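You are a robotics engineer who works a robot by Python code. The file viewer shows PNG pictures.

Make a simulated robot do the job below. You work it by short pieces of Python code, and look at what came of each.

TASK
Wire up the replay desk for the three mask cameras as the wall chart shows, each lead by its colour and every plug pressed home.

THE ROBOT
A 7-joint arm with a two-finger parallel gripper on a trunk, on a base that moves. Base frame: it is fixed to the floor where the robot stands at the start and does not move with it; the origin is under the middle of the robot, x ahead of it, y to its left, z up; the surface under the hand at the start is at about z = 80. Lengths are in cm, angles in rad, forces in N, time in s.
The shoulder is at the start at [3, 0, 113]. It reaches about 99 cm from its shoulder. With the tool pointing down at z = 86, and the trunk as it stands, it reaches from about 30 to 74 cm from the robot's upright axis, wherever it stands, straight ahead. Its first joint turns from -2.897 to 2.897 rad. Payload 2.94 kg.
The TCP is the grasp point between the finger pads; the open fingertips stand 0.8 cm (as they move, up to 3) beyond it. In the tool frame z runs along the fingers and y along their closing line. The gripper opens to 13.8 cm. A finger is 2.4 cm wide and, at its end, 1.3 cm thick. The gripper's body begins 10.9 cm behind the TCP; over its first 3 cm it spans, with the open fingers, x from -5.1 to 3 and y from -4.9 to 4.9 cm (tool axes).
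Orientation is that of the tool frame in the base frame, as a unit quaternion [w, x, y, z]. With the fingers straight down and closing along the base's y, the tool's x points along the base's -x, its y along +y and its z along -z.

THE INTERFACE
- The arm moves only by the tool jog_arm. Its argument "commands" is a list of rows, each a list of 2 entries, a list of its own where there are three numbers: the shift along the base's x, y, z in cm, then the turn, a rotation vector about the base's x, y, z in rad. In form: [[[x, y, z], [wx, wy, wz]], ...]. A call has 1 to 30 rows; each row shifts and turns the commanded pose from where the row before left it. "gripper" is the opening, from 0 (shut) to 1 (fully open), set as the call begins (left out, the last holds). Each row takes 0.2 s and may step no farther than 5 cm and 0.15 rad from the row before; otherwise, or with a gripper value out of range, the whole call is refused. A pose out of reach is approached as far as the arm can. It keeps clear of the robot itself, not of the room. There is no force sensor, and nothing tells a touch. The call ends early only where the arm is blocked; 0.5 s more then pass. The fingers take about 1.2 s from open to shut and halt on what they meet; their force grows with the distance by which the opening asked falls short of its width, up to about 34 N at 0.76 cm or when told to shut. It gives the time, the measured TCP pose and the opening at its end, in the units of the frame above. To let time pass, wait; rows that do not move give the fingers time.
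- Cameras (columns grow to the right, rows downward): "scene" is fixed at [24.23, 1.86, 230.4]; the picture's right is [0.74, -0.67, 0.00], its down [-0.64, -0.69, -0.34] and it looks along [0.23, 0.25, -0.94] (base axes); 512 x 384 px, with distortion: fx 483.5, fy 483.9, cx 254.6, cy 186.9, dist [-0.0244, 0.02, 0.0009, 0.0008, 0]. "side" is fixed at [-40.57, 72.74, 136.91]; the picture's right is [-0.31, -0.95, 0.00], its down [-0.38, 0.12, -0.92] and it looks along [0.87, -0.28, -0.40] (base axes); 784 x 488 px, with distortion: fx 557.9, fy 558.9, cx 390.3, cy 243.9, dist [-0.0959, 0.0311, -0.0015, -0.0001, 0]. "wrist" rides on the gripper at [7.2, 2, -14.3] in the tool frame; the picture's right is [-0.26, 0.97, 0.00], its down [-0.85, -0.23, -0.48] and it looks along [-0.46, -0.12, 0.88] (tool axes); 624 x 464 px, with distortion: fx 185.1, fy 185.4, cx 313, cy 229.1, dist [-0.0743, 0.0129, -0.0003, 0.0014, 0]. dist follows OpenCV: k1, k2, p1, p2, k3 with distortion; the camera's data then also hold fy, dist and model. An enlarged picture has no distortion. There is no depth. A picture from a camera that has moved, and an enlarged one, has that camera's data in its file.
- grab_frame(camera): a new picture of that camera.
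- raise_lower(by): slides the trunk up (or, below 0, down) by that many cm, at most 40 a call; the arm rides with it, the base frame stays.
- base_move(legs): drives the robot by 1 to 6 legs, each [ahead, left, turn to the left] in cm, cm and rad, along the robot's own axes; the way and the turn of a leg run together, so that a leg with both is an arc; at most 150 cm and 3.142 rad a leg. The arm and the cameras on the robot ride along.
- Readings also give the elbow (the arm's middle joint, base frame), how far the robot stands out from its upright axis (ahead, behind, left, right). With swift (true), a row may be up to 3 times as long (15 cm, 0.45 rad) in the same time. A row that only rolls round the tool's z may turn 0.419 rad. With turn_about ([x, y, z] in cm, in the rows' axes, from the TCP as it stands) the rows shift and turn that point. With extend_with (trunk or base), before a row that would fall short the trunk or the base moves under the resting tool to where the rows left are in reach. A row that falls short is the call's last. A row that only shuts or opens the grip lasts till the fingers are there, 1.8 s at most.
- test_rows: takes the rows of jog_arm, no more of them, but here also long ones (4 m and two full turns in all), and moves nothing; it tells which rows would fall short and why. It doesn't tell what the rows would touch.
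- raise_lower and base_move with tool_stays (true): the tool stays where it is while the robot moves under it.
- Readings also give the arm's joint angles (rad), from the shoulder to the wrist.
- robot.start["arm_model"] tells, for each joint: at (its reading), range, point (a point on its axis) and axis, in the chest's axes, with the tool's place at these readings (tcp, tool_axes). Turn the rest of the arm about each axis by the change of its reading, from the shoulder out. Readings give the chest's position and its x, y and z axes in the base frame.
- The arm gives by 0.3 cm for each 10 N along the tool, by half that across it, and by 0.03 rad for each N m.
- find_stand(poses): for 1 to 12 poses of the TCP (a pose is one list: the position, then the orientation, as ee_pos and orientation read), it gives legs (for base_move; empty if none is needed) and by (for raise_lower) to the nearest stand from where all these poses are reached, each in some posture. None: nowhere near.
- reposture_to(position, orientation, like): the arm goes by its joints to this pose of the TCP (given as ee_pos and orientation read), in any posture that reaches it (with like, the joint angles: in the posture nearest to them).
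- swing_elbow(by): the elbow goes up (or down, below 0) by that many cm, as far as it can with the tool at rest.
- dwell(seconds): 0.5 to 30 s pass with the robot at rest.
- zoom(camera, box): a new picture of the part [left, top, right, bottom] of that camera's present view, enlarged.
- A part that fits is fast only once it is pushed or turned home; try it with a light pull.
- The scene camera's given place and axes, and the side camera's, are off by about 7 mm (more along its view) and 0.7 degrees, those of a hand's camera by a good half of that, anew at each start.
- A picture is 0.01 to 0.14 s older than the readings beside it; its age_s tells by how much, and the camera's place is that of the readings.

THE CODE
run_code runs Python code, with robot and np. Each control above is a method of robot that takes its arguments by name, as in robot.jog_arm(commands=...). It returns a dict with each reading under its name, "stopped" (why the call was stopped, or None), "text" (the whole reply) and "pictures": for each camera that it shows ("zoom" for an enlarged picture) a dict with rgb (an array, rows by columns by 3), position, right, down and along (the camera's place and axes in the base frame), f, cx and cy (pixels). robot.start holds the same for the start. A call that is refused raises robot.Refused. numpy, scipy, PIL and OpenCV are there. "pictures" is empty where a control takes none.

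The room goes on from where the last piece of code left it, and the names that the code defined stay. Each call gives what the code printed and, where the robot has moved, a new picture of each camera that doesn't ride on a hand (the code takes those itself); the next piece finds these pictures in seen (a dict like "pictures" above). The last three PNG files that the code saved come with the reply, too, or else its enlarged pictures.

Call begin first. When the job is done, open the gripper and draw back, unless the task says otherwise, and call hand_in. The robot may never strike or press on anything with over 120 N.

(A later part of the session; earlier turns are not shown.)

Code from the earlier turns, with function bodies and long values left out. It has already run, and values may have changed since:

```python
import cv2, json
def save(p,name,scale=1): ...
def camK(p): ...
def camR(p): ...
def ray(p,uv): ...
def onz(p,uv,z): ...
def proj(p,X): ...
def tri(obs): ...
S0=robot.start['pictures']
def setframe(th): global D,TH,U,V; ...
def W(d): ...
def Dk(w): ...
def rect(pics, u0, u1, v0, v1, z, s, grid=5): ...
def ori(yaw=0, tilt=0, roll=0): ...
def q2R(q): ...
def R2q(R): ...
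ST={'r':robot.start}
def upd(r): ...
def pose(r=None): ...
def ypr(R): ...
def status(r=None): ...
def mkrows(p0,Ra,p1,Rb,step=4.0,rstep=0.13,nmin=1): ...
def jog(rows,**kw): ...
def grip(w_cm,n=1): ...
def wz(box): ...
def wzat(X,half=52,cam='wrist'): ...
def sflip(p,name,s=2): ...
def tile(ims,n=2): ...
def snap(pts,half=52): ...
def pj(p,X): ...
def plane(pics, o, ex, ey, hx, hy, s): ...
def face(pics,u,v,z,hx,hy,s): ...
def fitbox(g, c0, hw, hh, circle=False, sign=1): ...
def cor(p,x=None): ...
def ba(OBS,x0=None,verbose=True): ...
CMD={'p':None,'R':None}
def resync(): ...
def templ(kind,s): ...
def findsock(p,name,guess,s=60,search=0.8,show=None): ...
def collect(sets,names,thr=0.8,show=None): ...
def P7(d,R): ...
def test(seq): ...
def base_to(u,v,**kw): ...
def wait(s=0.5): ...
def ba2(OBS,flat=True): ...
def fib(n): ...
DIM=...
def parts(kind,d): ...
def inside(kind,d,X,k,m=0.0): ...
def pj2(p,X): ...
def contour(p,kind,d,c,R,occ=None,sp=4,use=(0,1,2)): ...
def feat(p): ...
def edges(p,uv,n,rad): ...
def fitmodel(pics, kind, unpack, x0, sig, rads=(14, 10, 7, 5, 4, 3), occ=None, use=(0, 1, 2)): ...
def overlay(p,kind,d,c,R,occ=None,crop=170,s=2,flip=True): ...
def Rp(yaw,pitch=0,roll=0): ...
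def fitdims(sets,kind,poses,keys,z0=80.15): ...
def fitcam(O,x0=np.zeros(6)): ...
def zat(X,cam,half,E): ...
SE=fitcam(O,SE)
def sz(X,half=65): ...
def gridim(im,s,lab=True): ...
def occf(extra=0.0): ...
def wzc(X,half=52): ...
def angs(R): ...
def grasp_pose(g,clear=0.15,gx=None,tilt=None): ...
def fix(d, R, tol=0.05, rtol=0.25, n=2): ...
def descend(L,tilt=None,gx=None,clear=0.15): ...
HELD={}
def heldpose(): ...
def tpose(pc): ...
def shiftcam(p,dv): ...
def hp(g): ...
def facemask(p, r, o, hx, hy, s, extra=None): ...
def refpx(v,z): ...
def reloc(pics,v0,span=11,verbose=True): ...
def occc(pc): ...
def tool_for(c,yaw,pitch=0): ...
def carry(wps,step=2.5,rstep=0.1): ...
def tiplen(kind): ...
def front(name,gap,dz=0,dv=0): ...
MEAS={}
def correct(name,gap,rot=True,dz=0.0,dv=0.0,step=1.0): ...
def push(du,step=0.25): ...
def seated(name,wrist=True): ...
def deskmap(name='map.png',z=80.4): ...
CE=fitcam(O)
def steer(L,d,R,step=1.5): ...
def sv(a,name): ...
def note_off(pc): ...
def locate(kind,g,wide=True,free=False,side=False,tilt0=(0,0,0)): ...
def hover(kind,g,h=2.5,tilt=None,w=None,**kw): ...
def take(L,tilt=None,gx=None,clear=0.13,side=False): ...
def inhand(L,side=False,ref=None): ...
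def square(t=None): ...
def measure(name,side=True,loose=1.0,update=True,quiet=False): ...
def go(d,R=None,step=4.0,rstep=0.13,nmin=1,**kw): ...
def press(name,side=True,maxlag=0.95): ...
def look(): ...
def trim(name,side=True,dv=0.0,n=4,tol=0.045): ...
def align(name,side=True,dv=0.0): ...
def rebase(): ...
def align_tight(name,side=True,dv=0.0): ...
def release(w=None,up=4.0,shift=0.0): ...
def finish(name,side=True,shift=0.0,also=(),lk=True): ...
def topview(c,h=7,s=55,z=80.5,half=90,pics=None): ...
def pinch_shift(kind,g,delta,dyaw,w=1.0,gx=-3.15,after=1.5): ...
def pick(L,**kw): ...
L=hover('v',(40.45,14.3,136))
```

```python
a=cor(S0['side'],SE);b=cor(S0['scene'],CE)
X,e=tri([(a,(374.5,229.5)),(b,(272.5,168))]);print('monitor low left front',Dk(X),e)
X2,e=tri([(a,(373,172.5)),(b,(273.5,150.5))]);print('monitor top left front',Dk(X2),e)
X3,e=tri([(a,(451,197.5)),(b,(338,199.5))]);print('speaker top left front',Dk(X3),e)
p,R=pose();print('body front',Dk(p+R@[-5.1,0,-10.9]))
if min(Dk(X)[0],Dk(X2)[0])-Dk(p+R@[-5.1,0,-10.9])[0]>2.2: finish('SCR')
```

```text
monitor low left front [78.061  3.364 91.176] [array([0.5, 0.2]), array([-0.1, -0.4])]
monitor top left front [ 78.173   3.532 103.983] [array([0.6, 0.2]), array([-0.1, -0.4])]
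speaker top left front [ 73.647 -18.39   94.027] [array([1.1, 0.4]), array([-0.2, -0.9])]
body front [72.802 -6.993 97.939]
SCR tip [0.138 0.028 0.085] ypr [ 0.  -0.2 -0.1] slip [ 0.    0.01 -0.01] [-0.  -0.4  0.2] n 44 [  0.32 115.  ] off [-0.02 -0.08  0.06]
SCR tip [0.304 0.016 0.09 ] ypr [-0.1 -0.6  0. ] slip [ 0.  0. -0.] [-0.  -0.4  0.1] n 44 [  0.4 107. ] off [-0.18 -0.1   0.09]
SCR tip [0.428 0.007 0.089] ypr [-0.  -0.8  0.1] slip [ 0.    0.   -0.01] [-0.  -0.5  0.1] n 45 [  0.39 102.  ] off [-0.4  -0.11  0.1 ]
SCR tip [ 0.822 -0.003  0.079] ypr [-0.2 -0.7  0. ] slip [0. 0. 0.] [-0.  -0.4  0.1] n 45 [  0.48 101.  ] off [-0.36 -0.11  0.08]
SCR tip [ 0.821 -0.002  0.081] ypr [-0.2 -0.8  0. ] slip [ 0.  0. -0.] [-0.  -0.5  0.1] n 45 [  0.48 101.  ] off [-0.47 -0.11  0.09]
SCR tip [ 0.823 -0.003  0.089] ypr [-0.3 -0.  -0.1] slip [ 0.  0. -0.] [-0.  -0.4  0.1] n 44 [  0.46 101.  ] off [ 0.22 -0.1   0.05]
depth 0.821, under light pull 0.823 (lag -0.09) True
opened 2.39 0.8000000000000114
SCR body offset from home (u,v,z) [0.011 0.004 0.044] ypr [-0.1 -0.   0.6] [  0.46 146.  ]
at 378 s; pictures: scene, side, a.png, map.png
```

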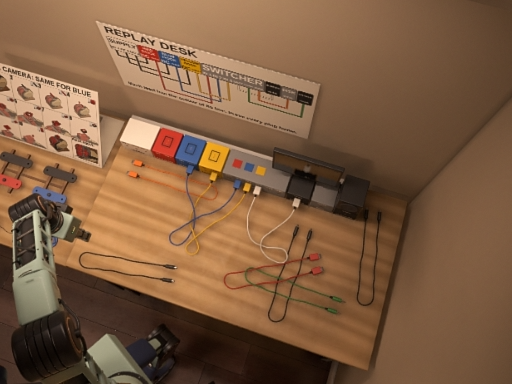

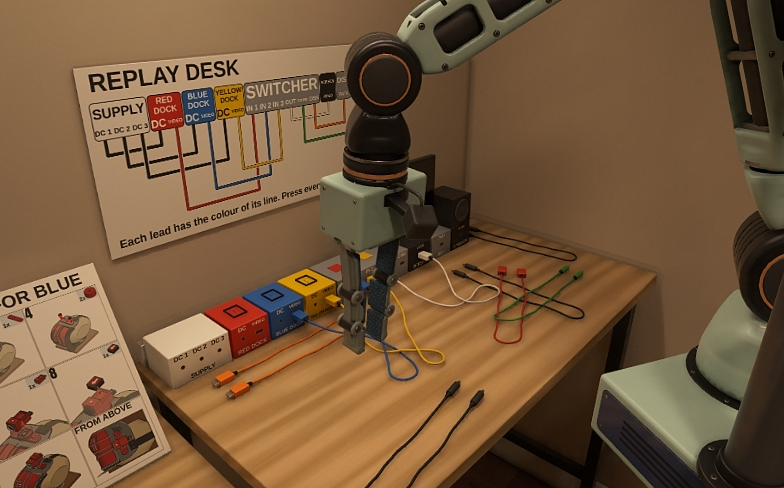

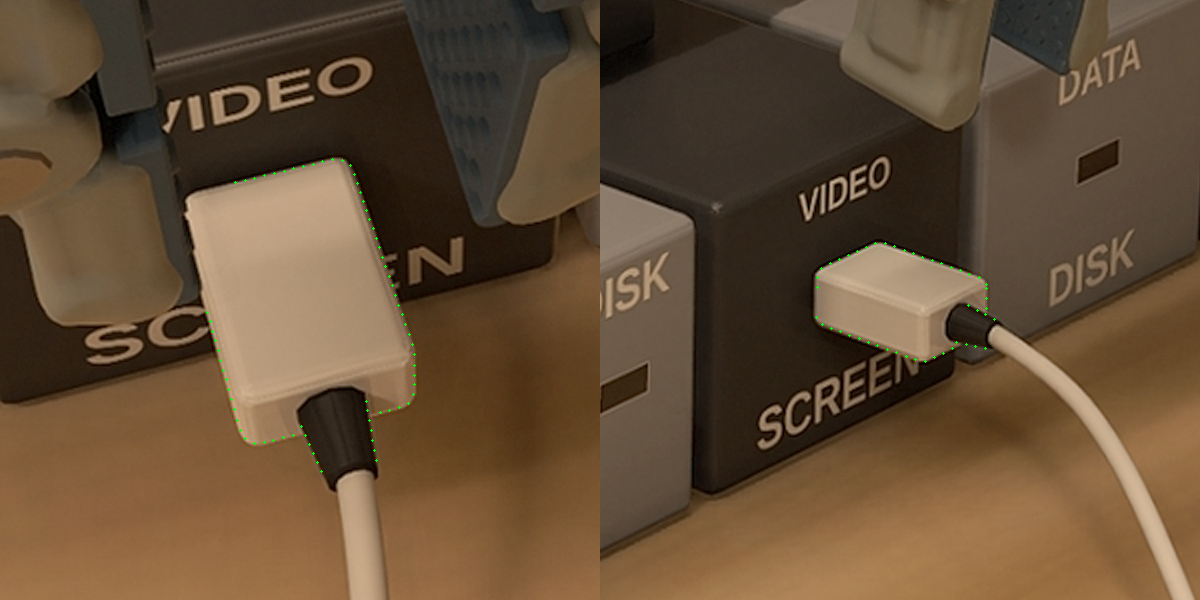

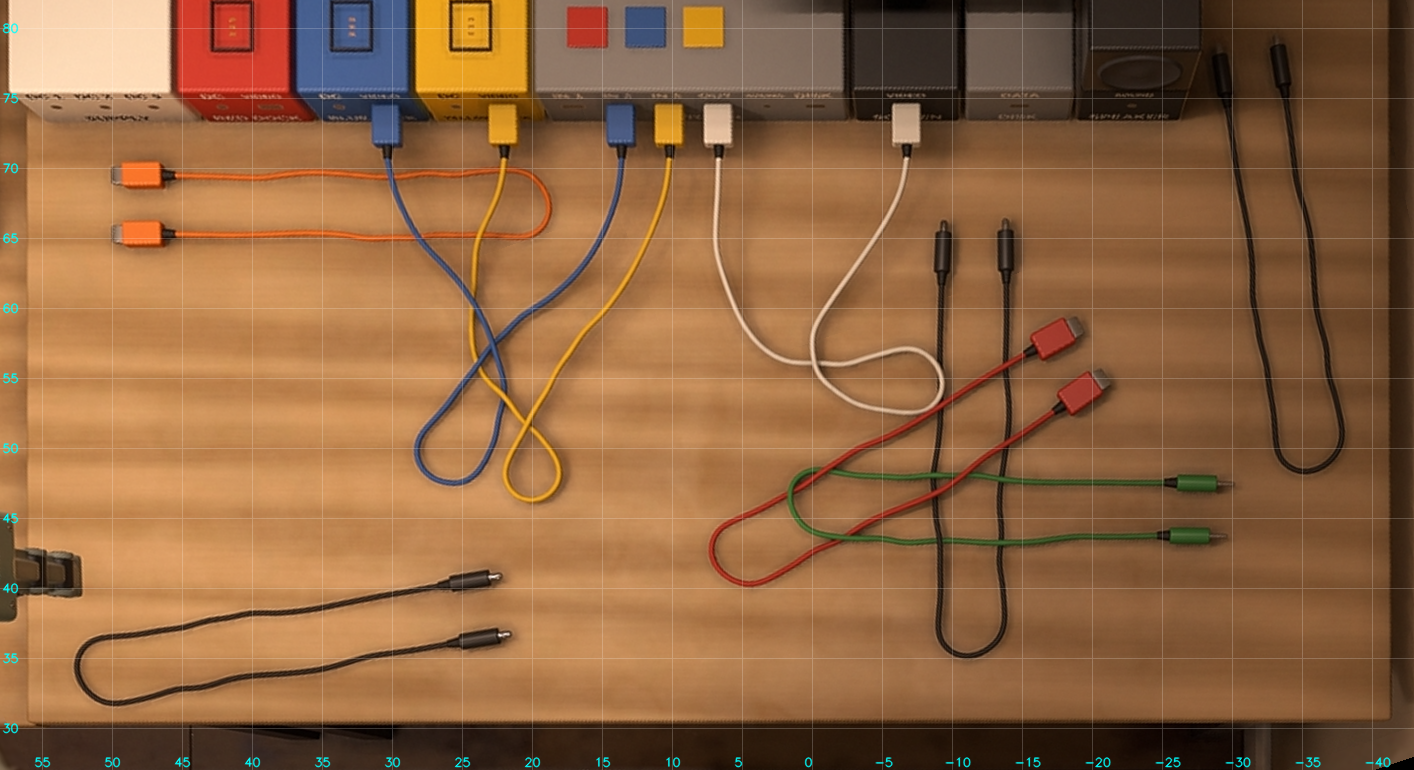

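```python
go([45,20,102],ori(0,10));base_to(0,2)
go([52,-8,98],ori(-30,12))
L=hover('v',(57.9,-17.2,-61),w=2.8);sv(topview([56,-16],h=7),'a.png');sv(L['im'],'b.png');status()
```

```text
base [ -0.04    2.003 112.99 ] [-0.89, 1.67, 0.001]
plug u 57.85 v -17.18 yaw -61.7 dz -0.01 pitch -0.5 roll -0.2 score 0.90 off [-0.007  0.106 -0.02 ]
t=387.0 desk [ 57.425 -16.27   85.84 ] yaw/tilt/roll [-60.99  11.95  -0.05] w 2.8 q [-0.372, 0.775, -0.12, 1.648, -0.129, 0.59, 0.949] elbow [ 30.  -4. 136.]
at 387 s; pictures: scene, side, a.png, b.png
```

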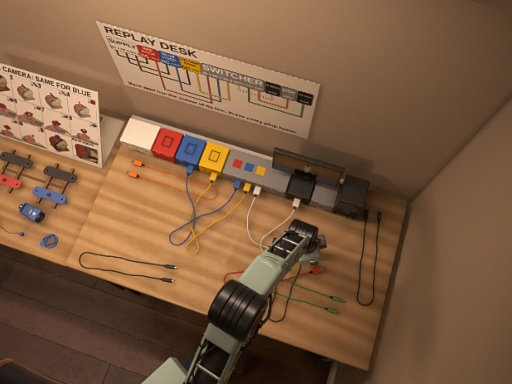

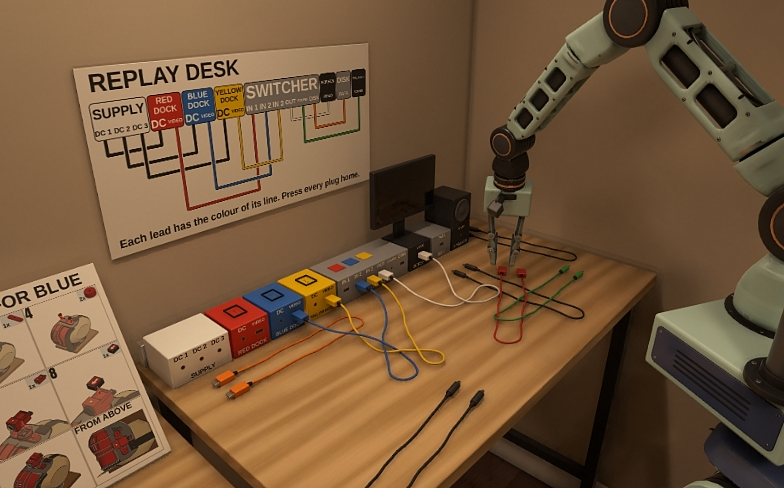

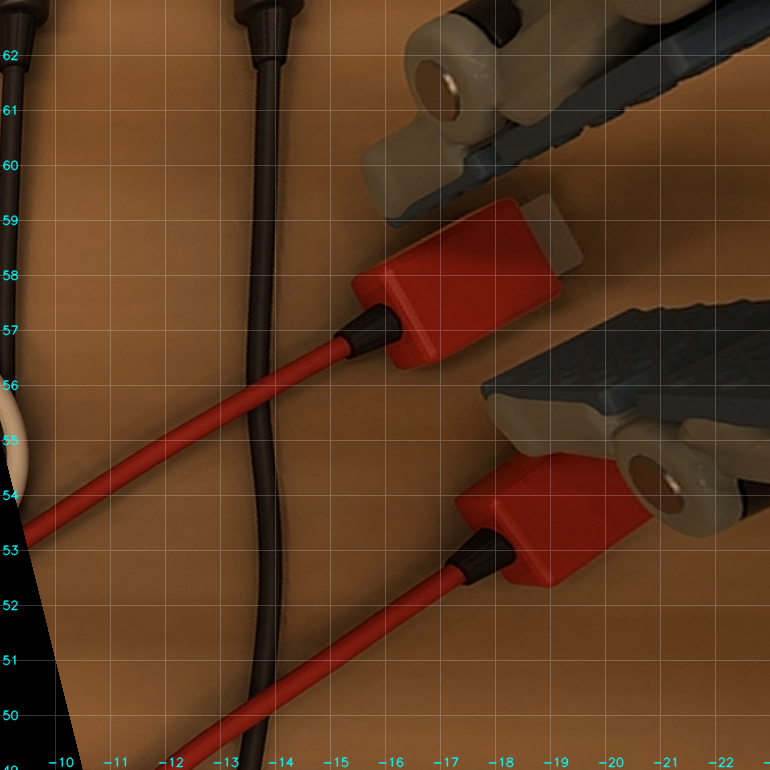

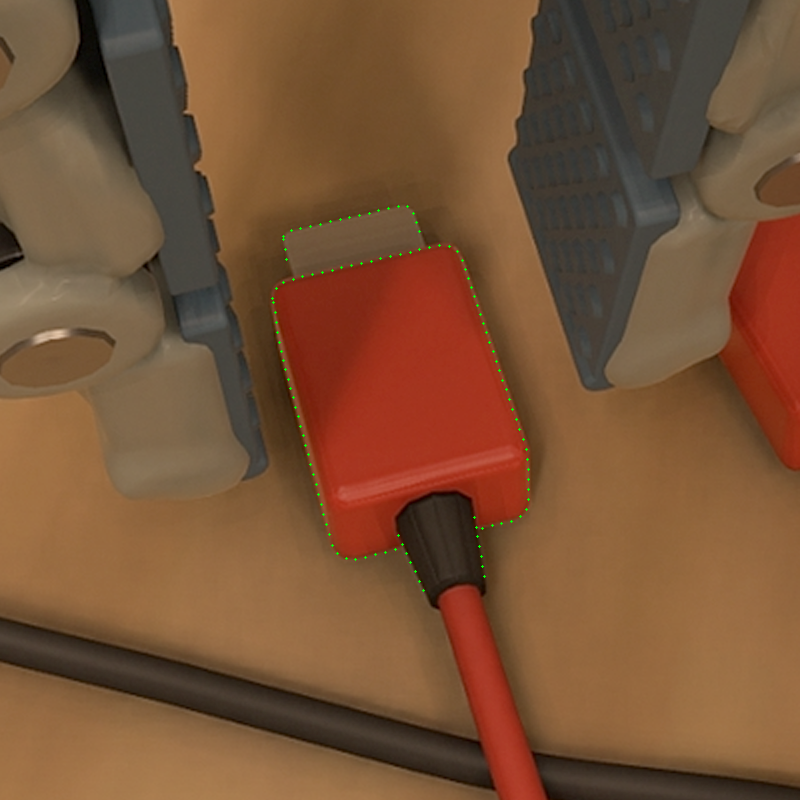

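```python
grip(2.5)
pick(L,gx=-0.35)
carry([(61,-23,83.5,-61),(65,-31,85,-62)],step=1.5);wait()
a=sz(W([50,-10,81]),half=130);sv(np.array(a['rgb']),'a.png')
f=cor(robot.grab_frame(camera='wrist')['pictures']['wrist']);sv(rect(wzc(W([48,-4,80.5]),half=110),36,64,-22,12,80.5,30,grid=2),'c.png')
```

```text
plug u 57.81 v -17.23 yaw -61.3 dz -0.01 pitch -0.6 roll -0.0 score 0.94 off [-0.102  0.098 -0.14 ]
plug u 57.78 v -17.18 yaw -61.6 dz -0.01 pitch -1.0 roll 0.2 score 0.98 off [-0.186  0.052  0.066]
in hand [-0.178  0.027  2.785] world [ 57.726 -17.013  80.603] ypr [-61.17   -1.125   0.335] tool [-61.384  12.475   0.246] [  0.4 105. ] w 1.99
in hand [-0.191  0.025  2.798] world [ 57.681 -17.117  83.076] ypr [-61.175  -1.283   0.373] tool [-61.414  12.425   0.205] [  0.33 105.  ] w 1.99
pitch in jaws 13.7, tool tilt 12.4
at 397 s; pictures: scene, side, b.png, a.png, c.png
```

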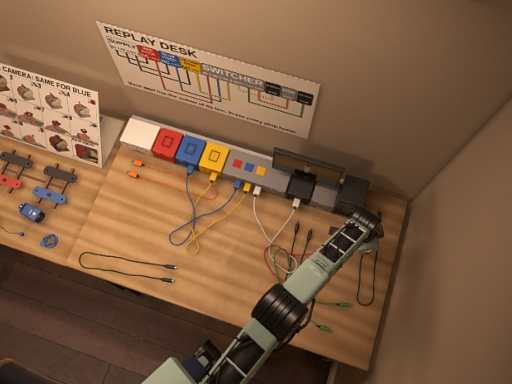

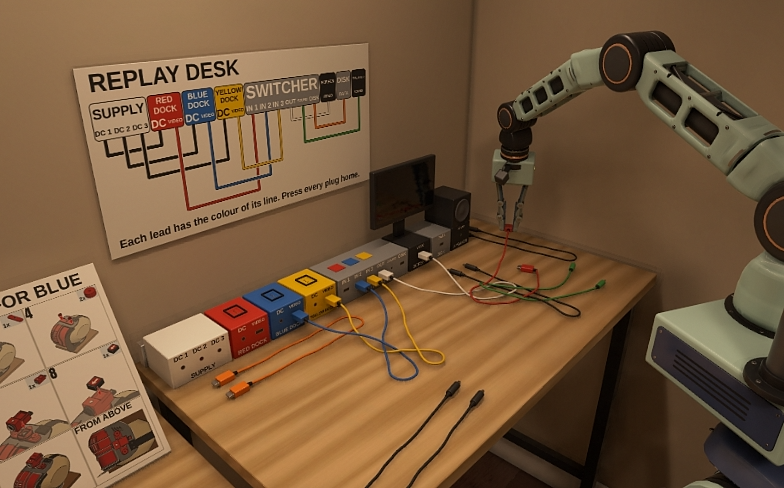

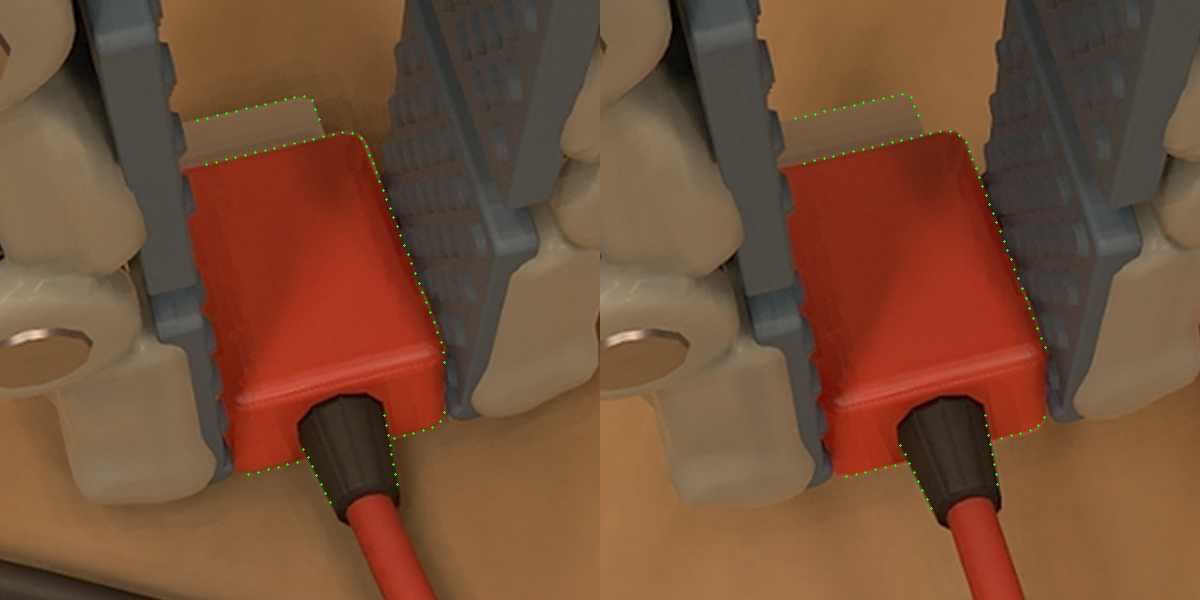

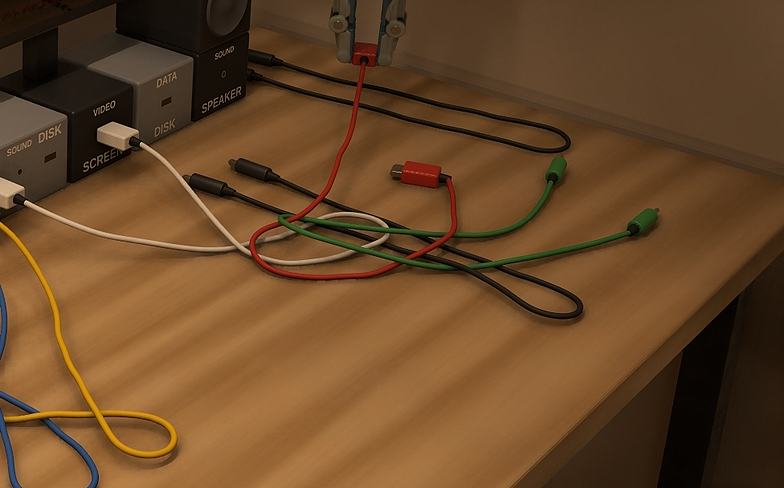

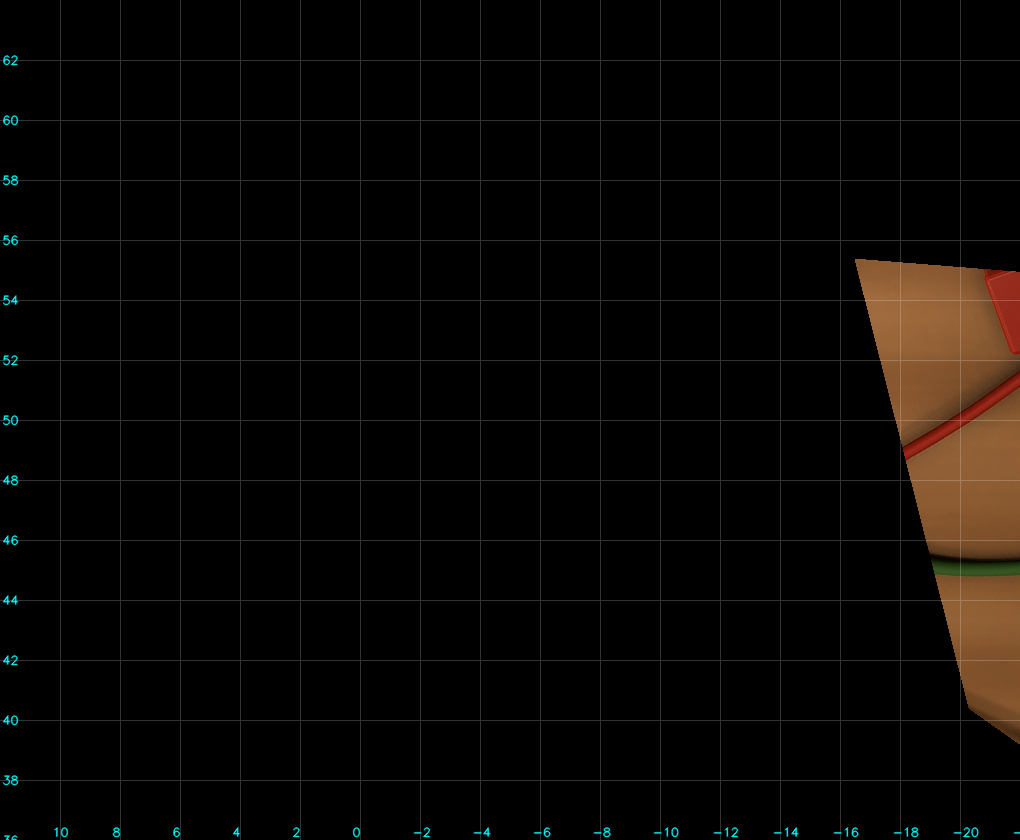

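```python
a=sz(W([52,-8,81]),half=65);sv(cv2.resize(np.array(a['rgb']),None,fx=2,fy=2,interpolation=cv2.INTER_CUBIC),'a.png')
deskmap('map.png')
p=cor(robot.grab_frame(camera='wrist')['pictures']['wrist']);sflip(p,'b.png')
```

```text
at 397 s; pictures: a.png, map.png, b.png
```

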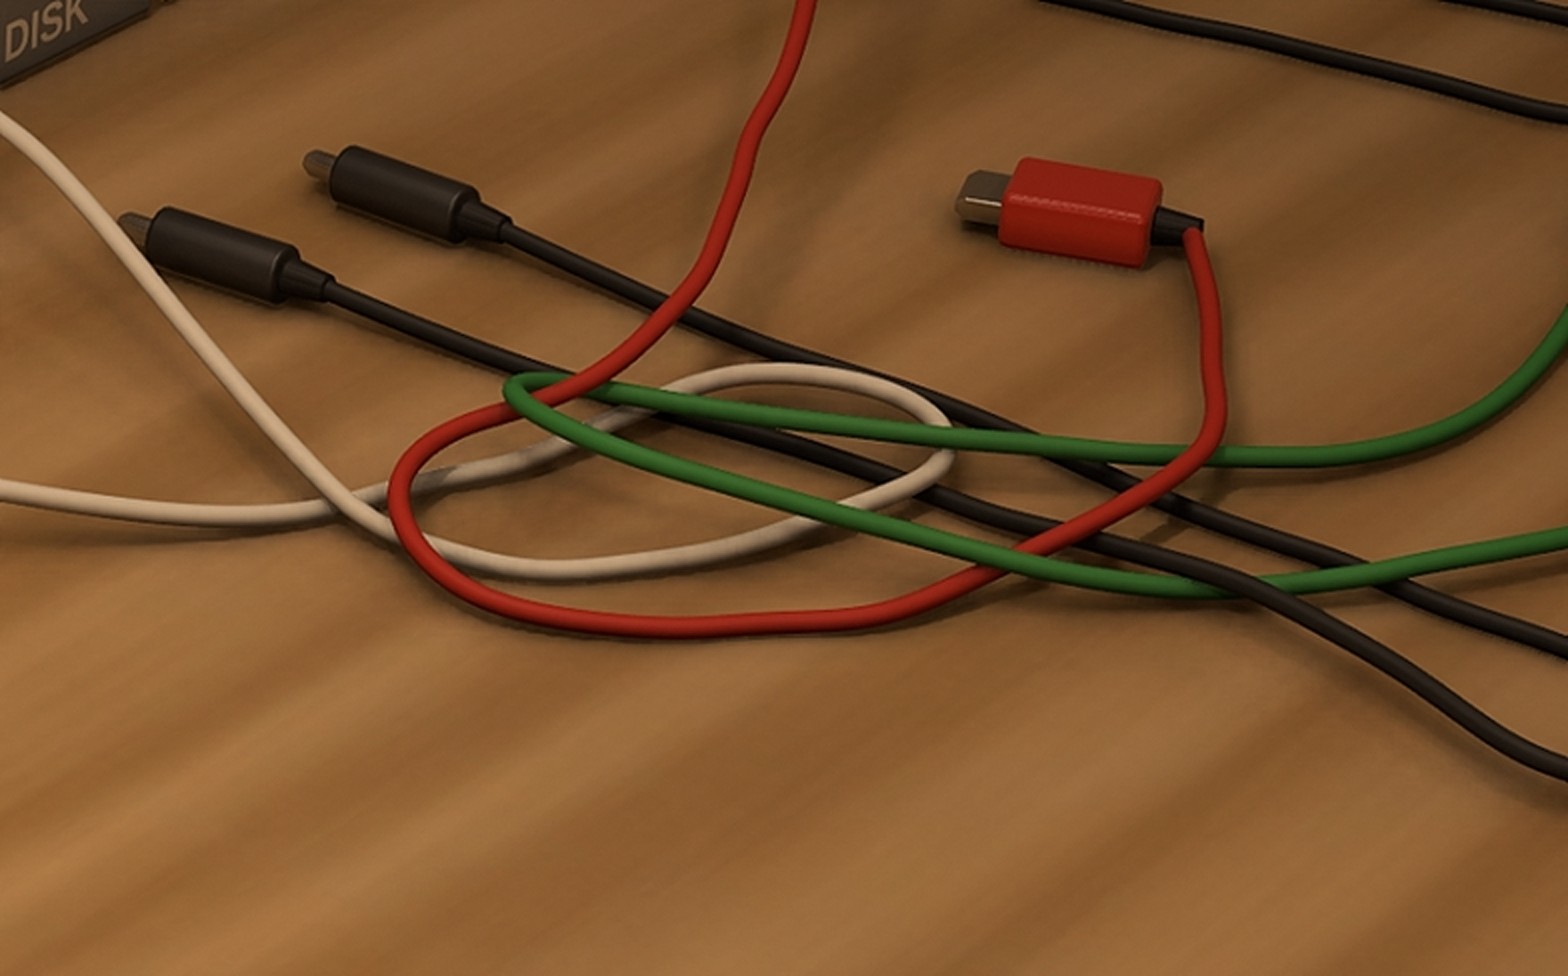

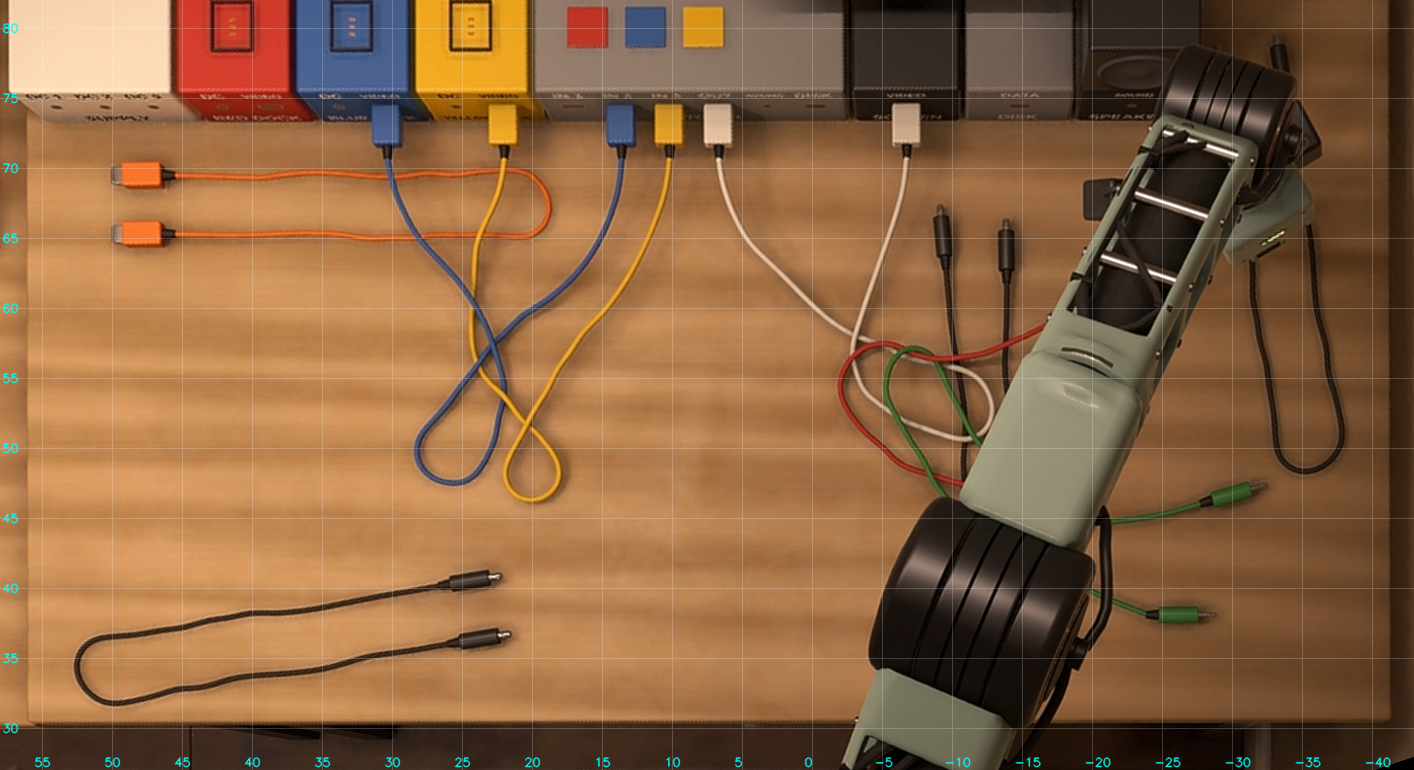

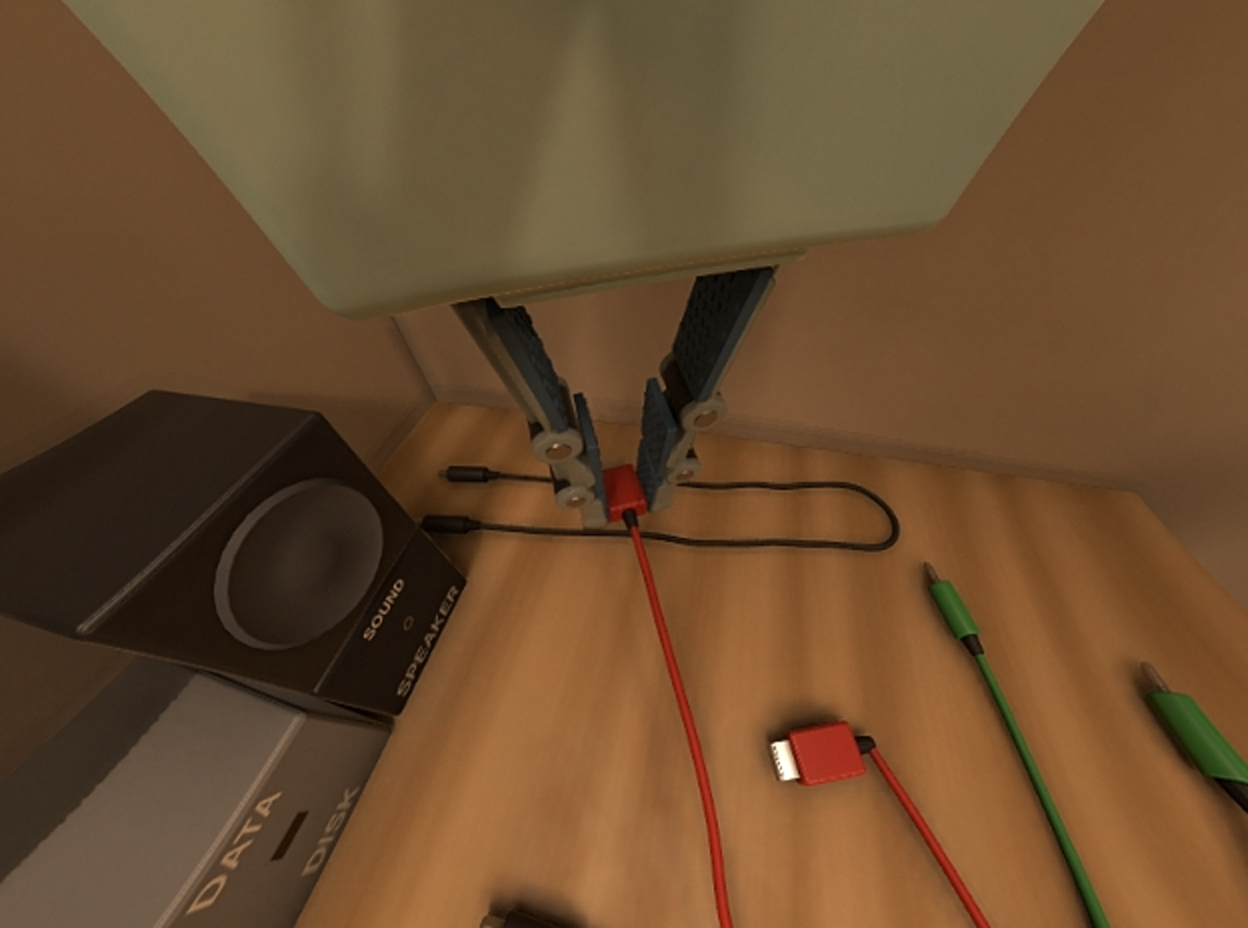

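```python
def sview(c=(52,-10,90),half=130,s=1):
    a=np.array(sz(W(c),half=half)['rgb']);a=(255*(a/255.)**0.8).astype(np.uint8)
    return cv2.resize(a,None,fx=s,fy=s,interpolation=cv2.INTER_CUBIC) if s!=1 else a
carry([(62,-24,97,-62,10),(57,-16,106,-62,25),(54,-12,111,-62,30)],step=2);wait(1)
i0=sview((52,-10,92),150)
carry([(53,-12,117,-62,30)],step=1.5);wait(1)
i1=sview((52,-10,92),150)
sv(tile([i0,i1],2),'a.png');sv(sview((52,-10,84),80,2),'b.png');status()
```

```text
t=405.3 desk [ 52.129  -9.997 119.06 ] yaw/tilt/roll [-62.11  42.13  -0.26] w 1.99 q [-0.915, 0.115, -0.295, 1.824, -0.764, 1.051, 1.541] elbow [ 10.   3. 148.]
at 406 s; pictures: scene, side, a.png, b.png
```

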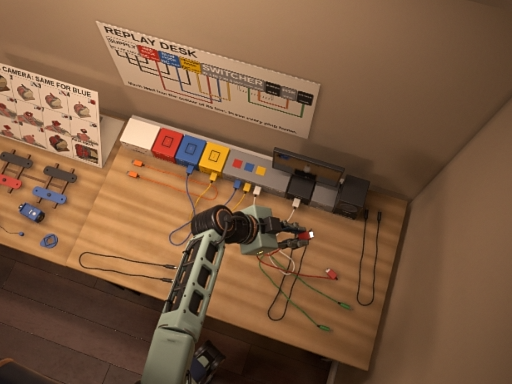

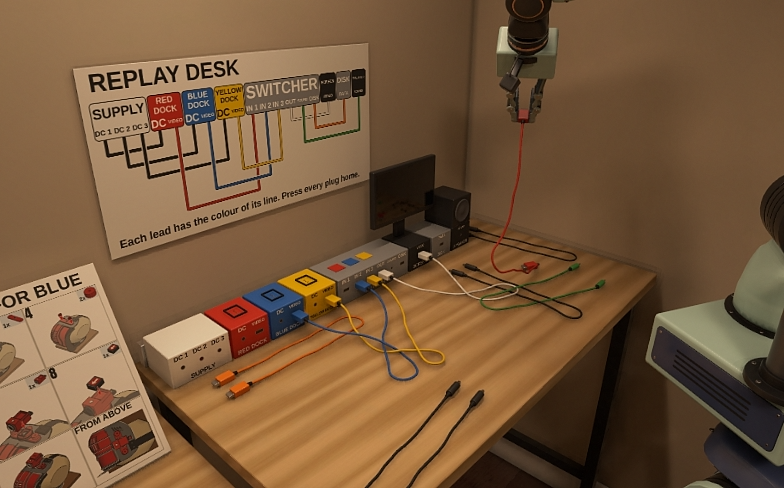

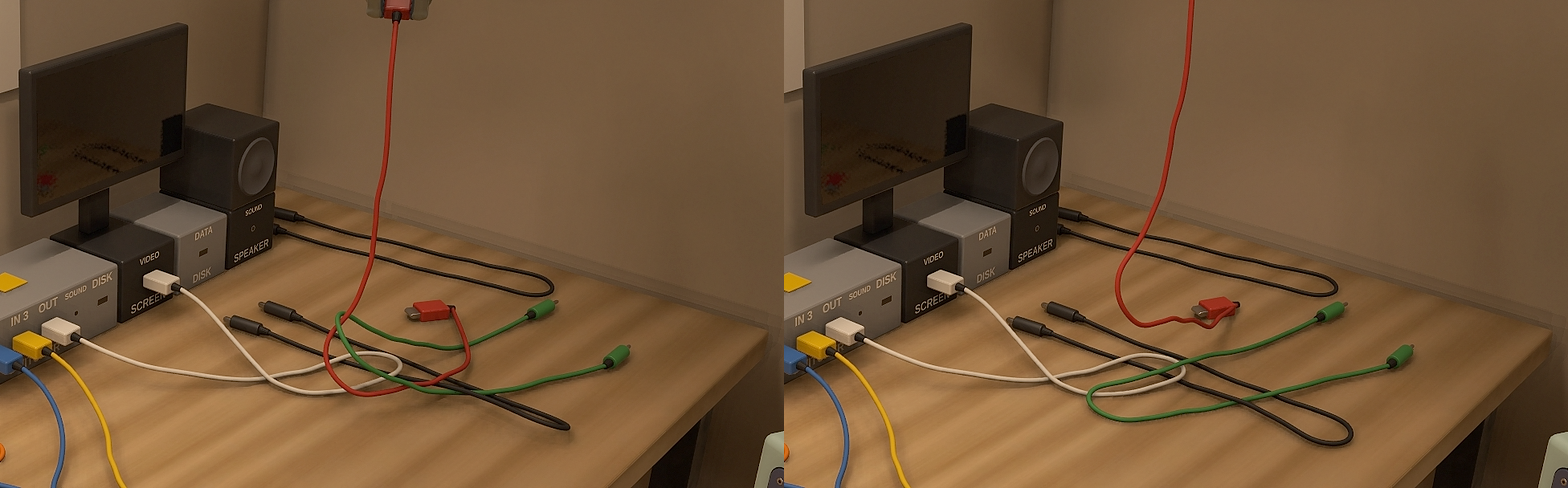

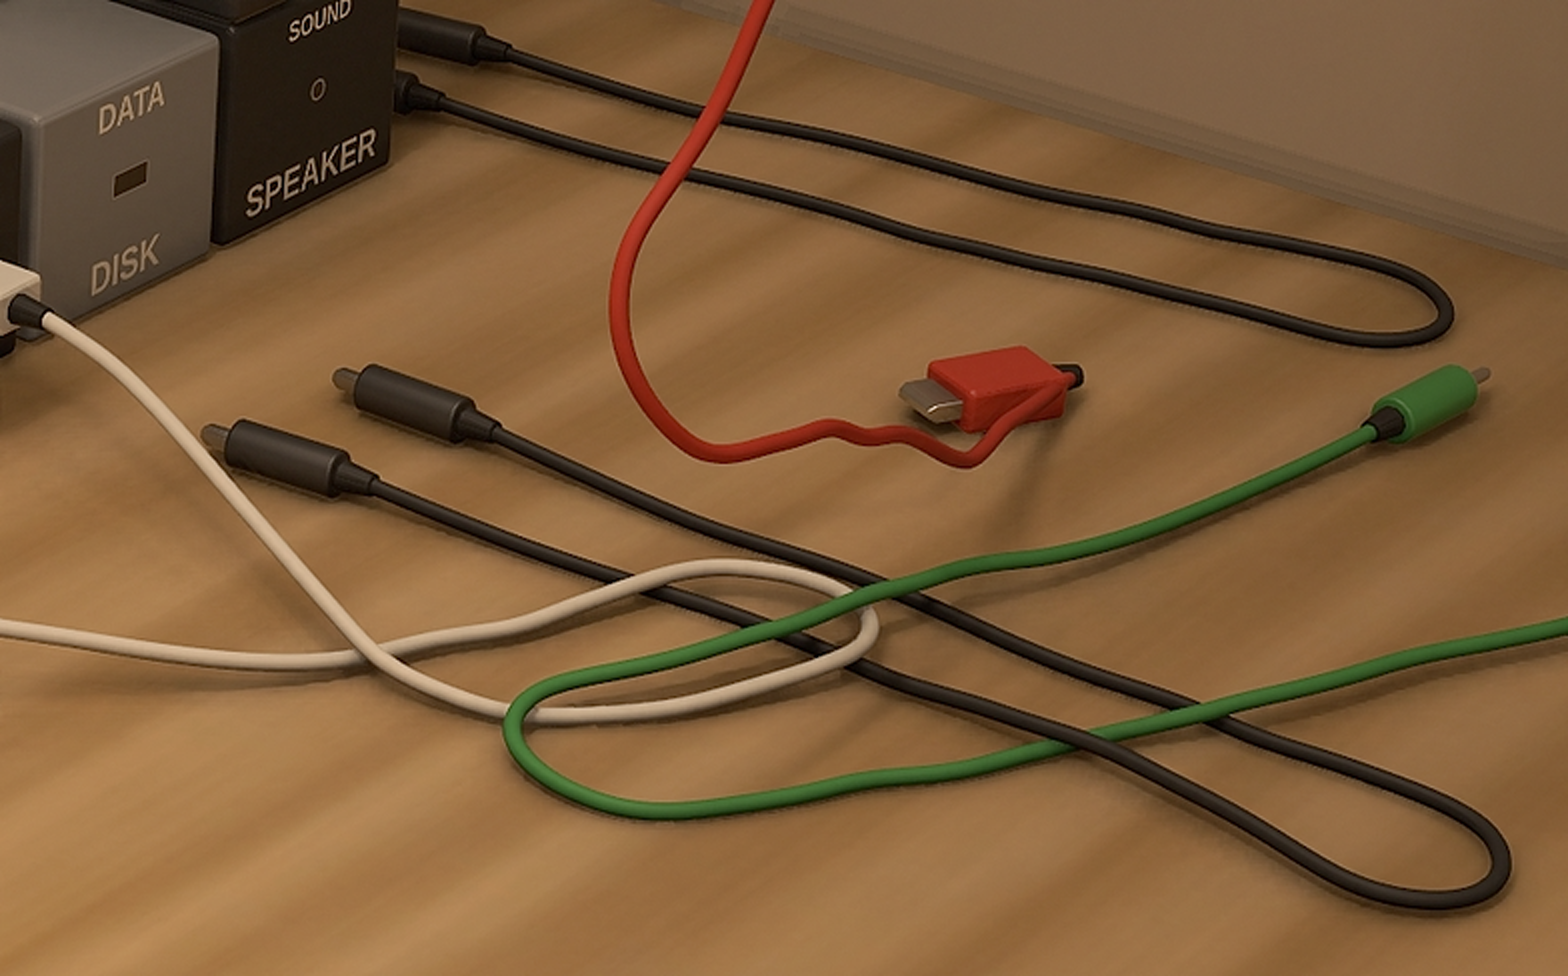

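```python
carry([(55,-2,113,-35,20),(58,8,104,-5,10),(62,15,94,15,0),(64.5,16.5,88,5),front('IN1',3.3,1.5),front('IN1',2.6)],step=2.5);wait()
align_tight('IN1',dv=0.015);sv(MEAS['im'],'a.png');status()
```

```text
IN1 tip [-2.599  0.061 -0.041] ypr [ 0.1 -0.4  0.2] slip [ 0.01 -0.   -0.01] [ 0.   0.6 -0.1] n 34 [  0.31 109.  ] off [-0.02  0.05 -0.02]
IN1 tip [-1.928  0.009  0.048] ypr [ 0.2 -0.4  0.2] slip [ 0.01  0.   -0.01] [ 0.   0.6 -0. ] n 35 [  0.28 108.  ] off [-0.05  0.04  0.04]
IN1 tip [-0.813  0.03   0.092] ypr [ 0.2 -0.3  0.2] slip [ 0.01 -0.   -0.  ] [ 0.   0.5 -0. ] n 37 [  0.32 104.  ] off [0.03 0.06 0.09]
IN1 tip [-0.293  0.092 -0.075] ypr [ 0.1 -0.3  0.2] slip [ 0. -0. -0.] [ 0.   0.5 -0. ] n 35 [  0.29 102.  ] off [ 0.03  0.14 -0.02]
IN1 tip [-0.195  0.122 -0.087] ypr [ 0.1 -0.4  0.2] slip [ 0. -0.  0.] [ 0.   0.6 -0.1] n 32 [  0.33 102.  ] off [ 0.08  0.21 -0.08]
IN1 tip [-0.163  0.037  0.017] ypr [ 0.2 -0.4  0.2] slip [-0.  0.  0.] [0.  0.6 0. ] n 30 [  0.3 102. ] off [ 0.06  0.18 -0.02]
t=417.4 desk [70.396 16.364 86.17 ] yaw/tilt/roll [ 0.24 12.5   0.16] w 1.99 q [-0.763, 1.019, -0.007, 1.129, -0.066, 0.782, 0.291] elbow [ 34.   9. 129.]
at 417 s; pictures: scene, side, a.png
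```

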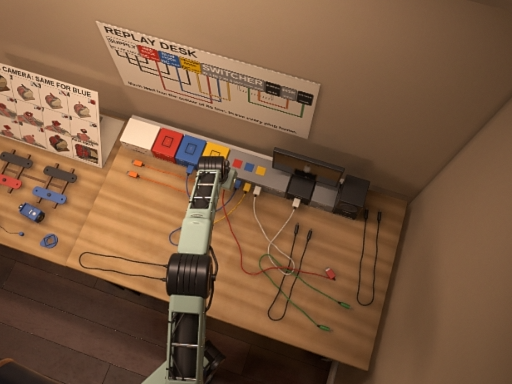

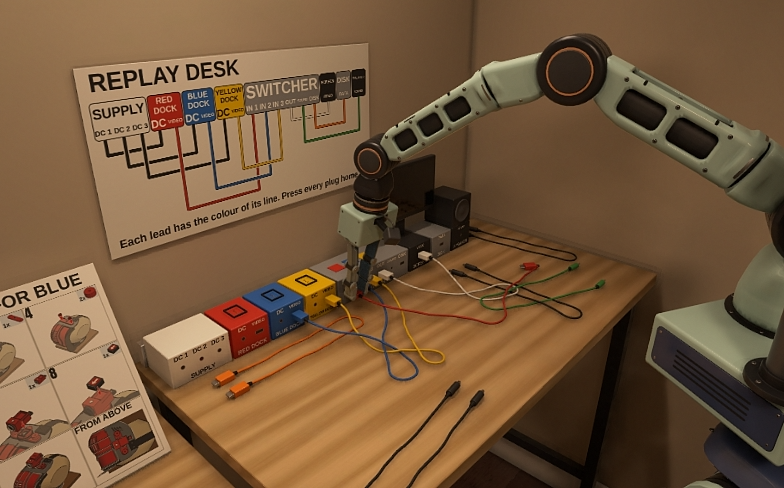

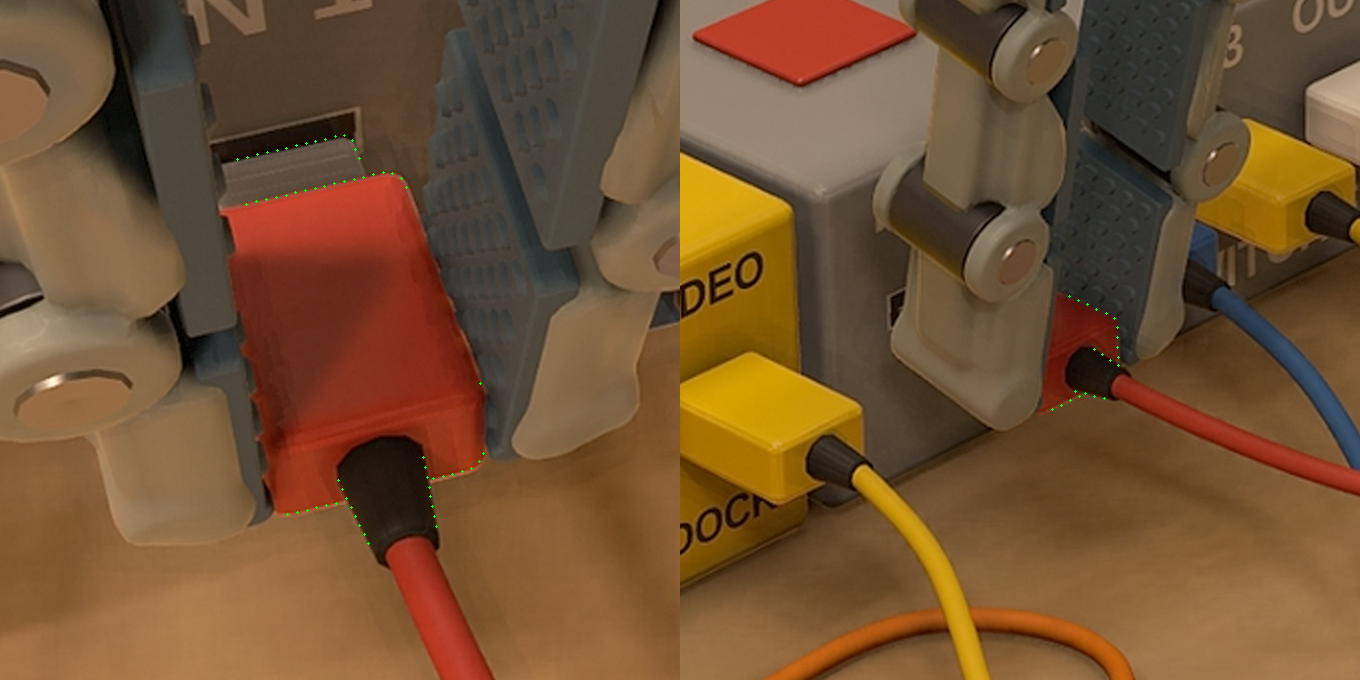

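```python
def look(v=None):
    c=Dk(CMD['p']);go([min(c[0],58),c[1],max(c[2],97)],ori(0,12));b=Dk(ST['r']['chest position'])[1]
    go([40,b+(30 if b<12 else 26),104],ori(0,5));deskmap()
finish('IN1',shift=0.14,also=('IN2',))
```

```text
IN1 tip [0.167 0.033 0.049] ypr [ 0.1 -0.1  0.1] slip [-0.   -0.01  0.  ] [ 0.   0.2 -0.1] n 31 [ 0.18 87.  ] off [-0.07  0.19 -0.  ]
IN1 tip [0.303 0.022 0.057] ypr [ 0.  -0.5  0.1] slip [-0. -0. -0.] [ 0.   0.2 -0.1] n 31 [ 0.19 84.  ] off [-0.26  0.18  0.03]
IN1 tip [0.413 0.02  0.061] ypr [ 0.  -0.7  0. ] slip [ 0. -0.  0.] [ 0.   0.1 -0.1] n 33 [ 0.18 85.  ] off [-0.49  0.19  0.04]
IN1 tip [0.854 0.028 0.061] ypr [ 0.1 -0.5  0. ] slip [0.   0.   0.01] [0. 0. 0.] n 37 [ 0.23 81.  ] off [-0.4   0.19  0.03]
IN1 tip [0.853 0.027 0.062] ypr [ 0.1 -0.7  0.1] slip [-0.    0.    0.01] [0.  0.1 0. ] n 36 [ 0.27 78.  ] off [-0.53  0.18  0.03]
IN1 tip [0.853 0.027 0.08 ] ypr [ 0.1  0.2 -0.2] slip [-0. -0.  0.] [ 0. -0.  0.] n 38 [ 0.2 82. ] off [ 0.14  0.19 -0.01]
depth 0.853, under light pull 0.853 (lag -0.08) True
opened 2.27 1.2000000000000455
IN1 body offset from home (u,v,z) [0.016 0.037 0.063] ypr [ 0.4 -0.6  0.6] [  0.36 155.  ]
IN2 body offset from home (u,v,z) [-0.003  0.021  0.011] ypr [0.4 0.6 0.1] [  0.53 141.  ]
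at 433 s; pictures: scene, side, a.png, map.png
```

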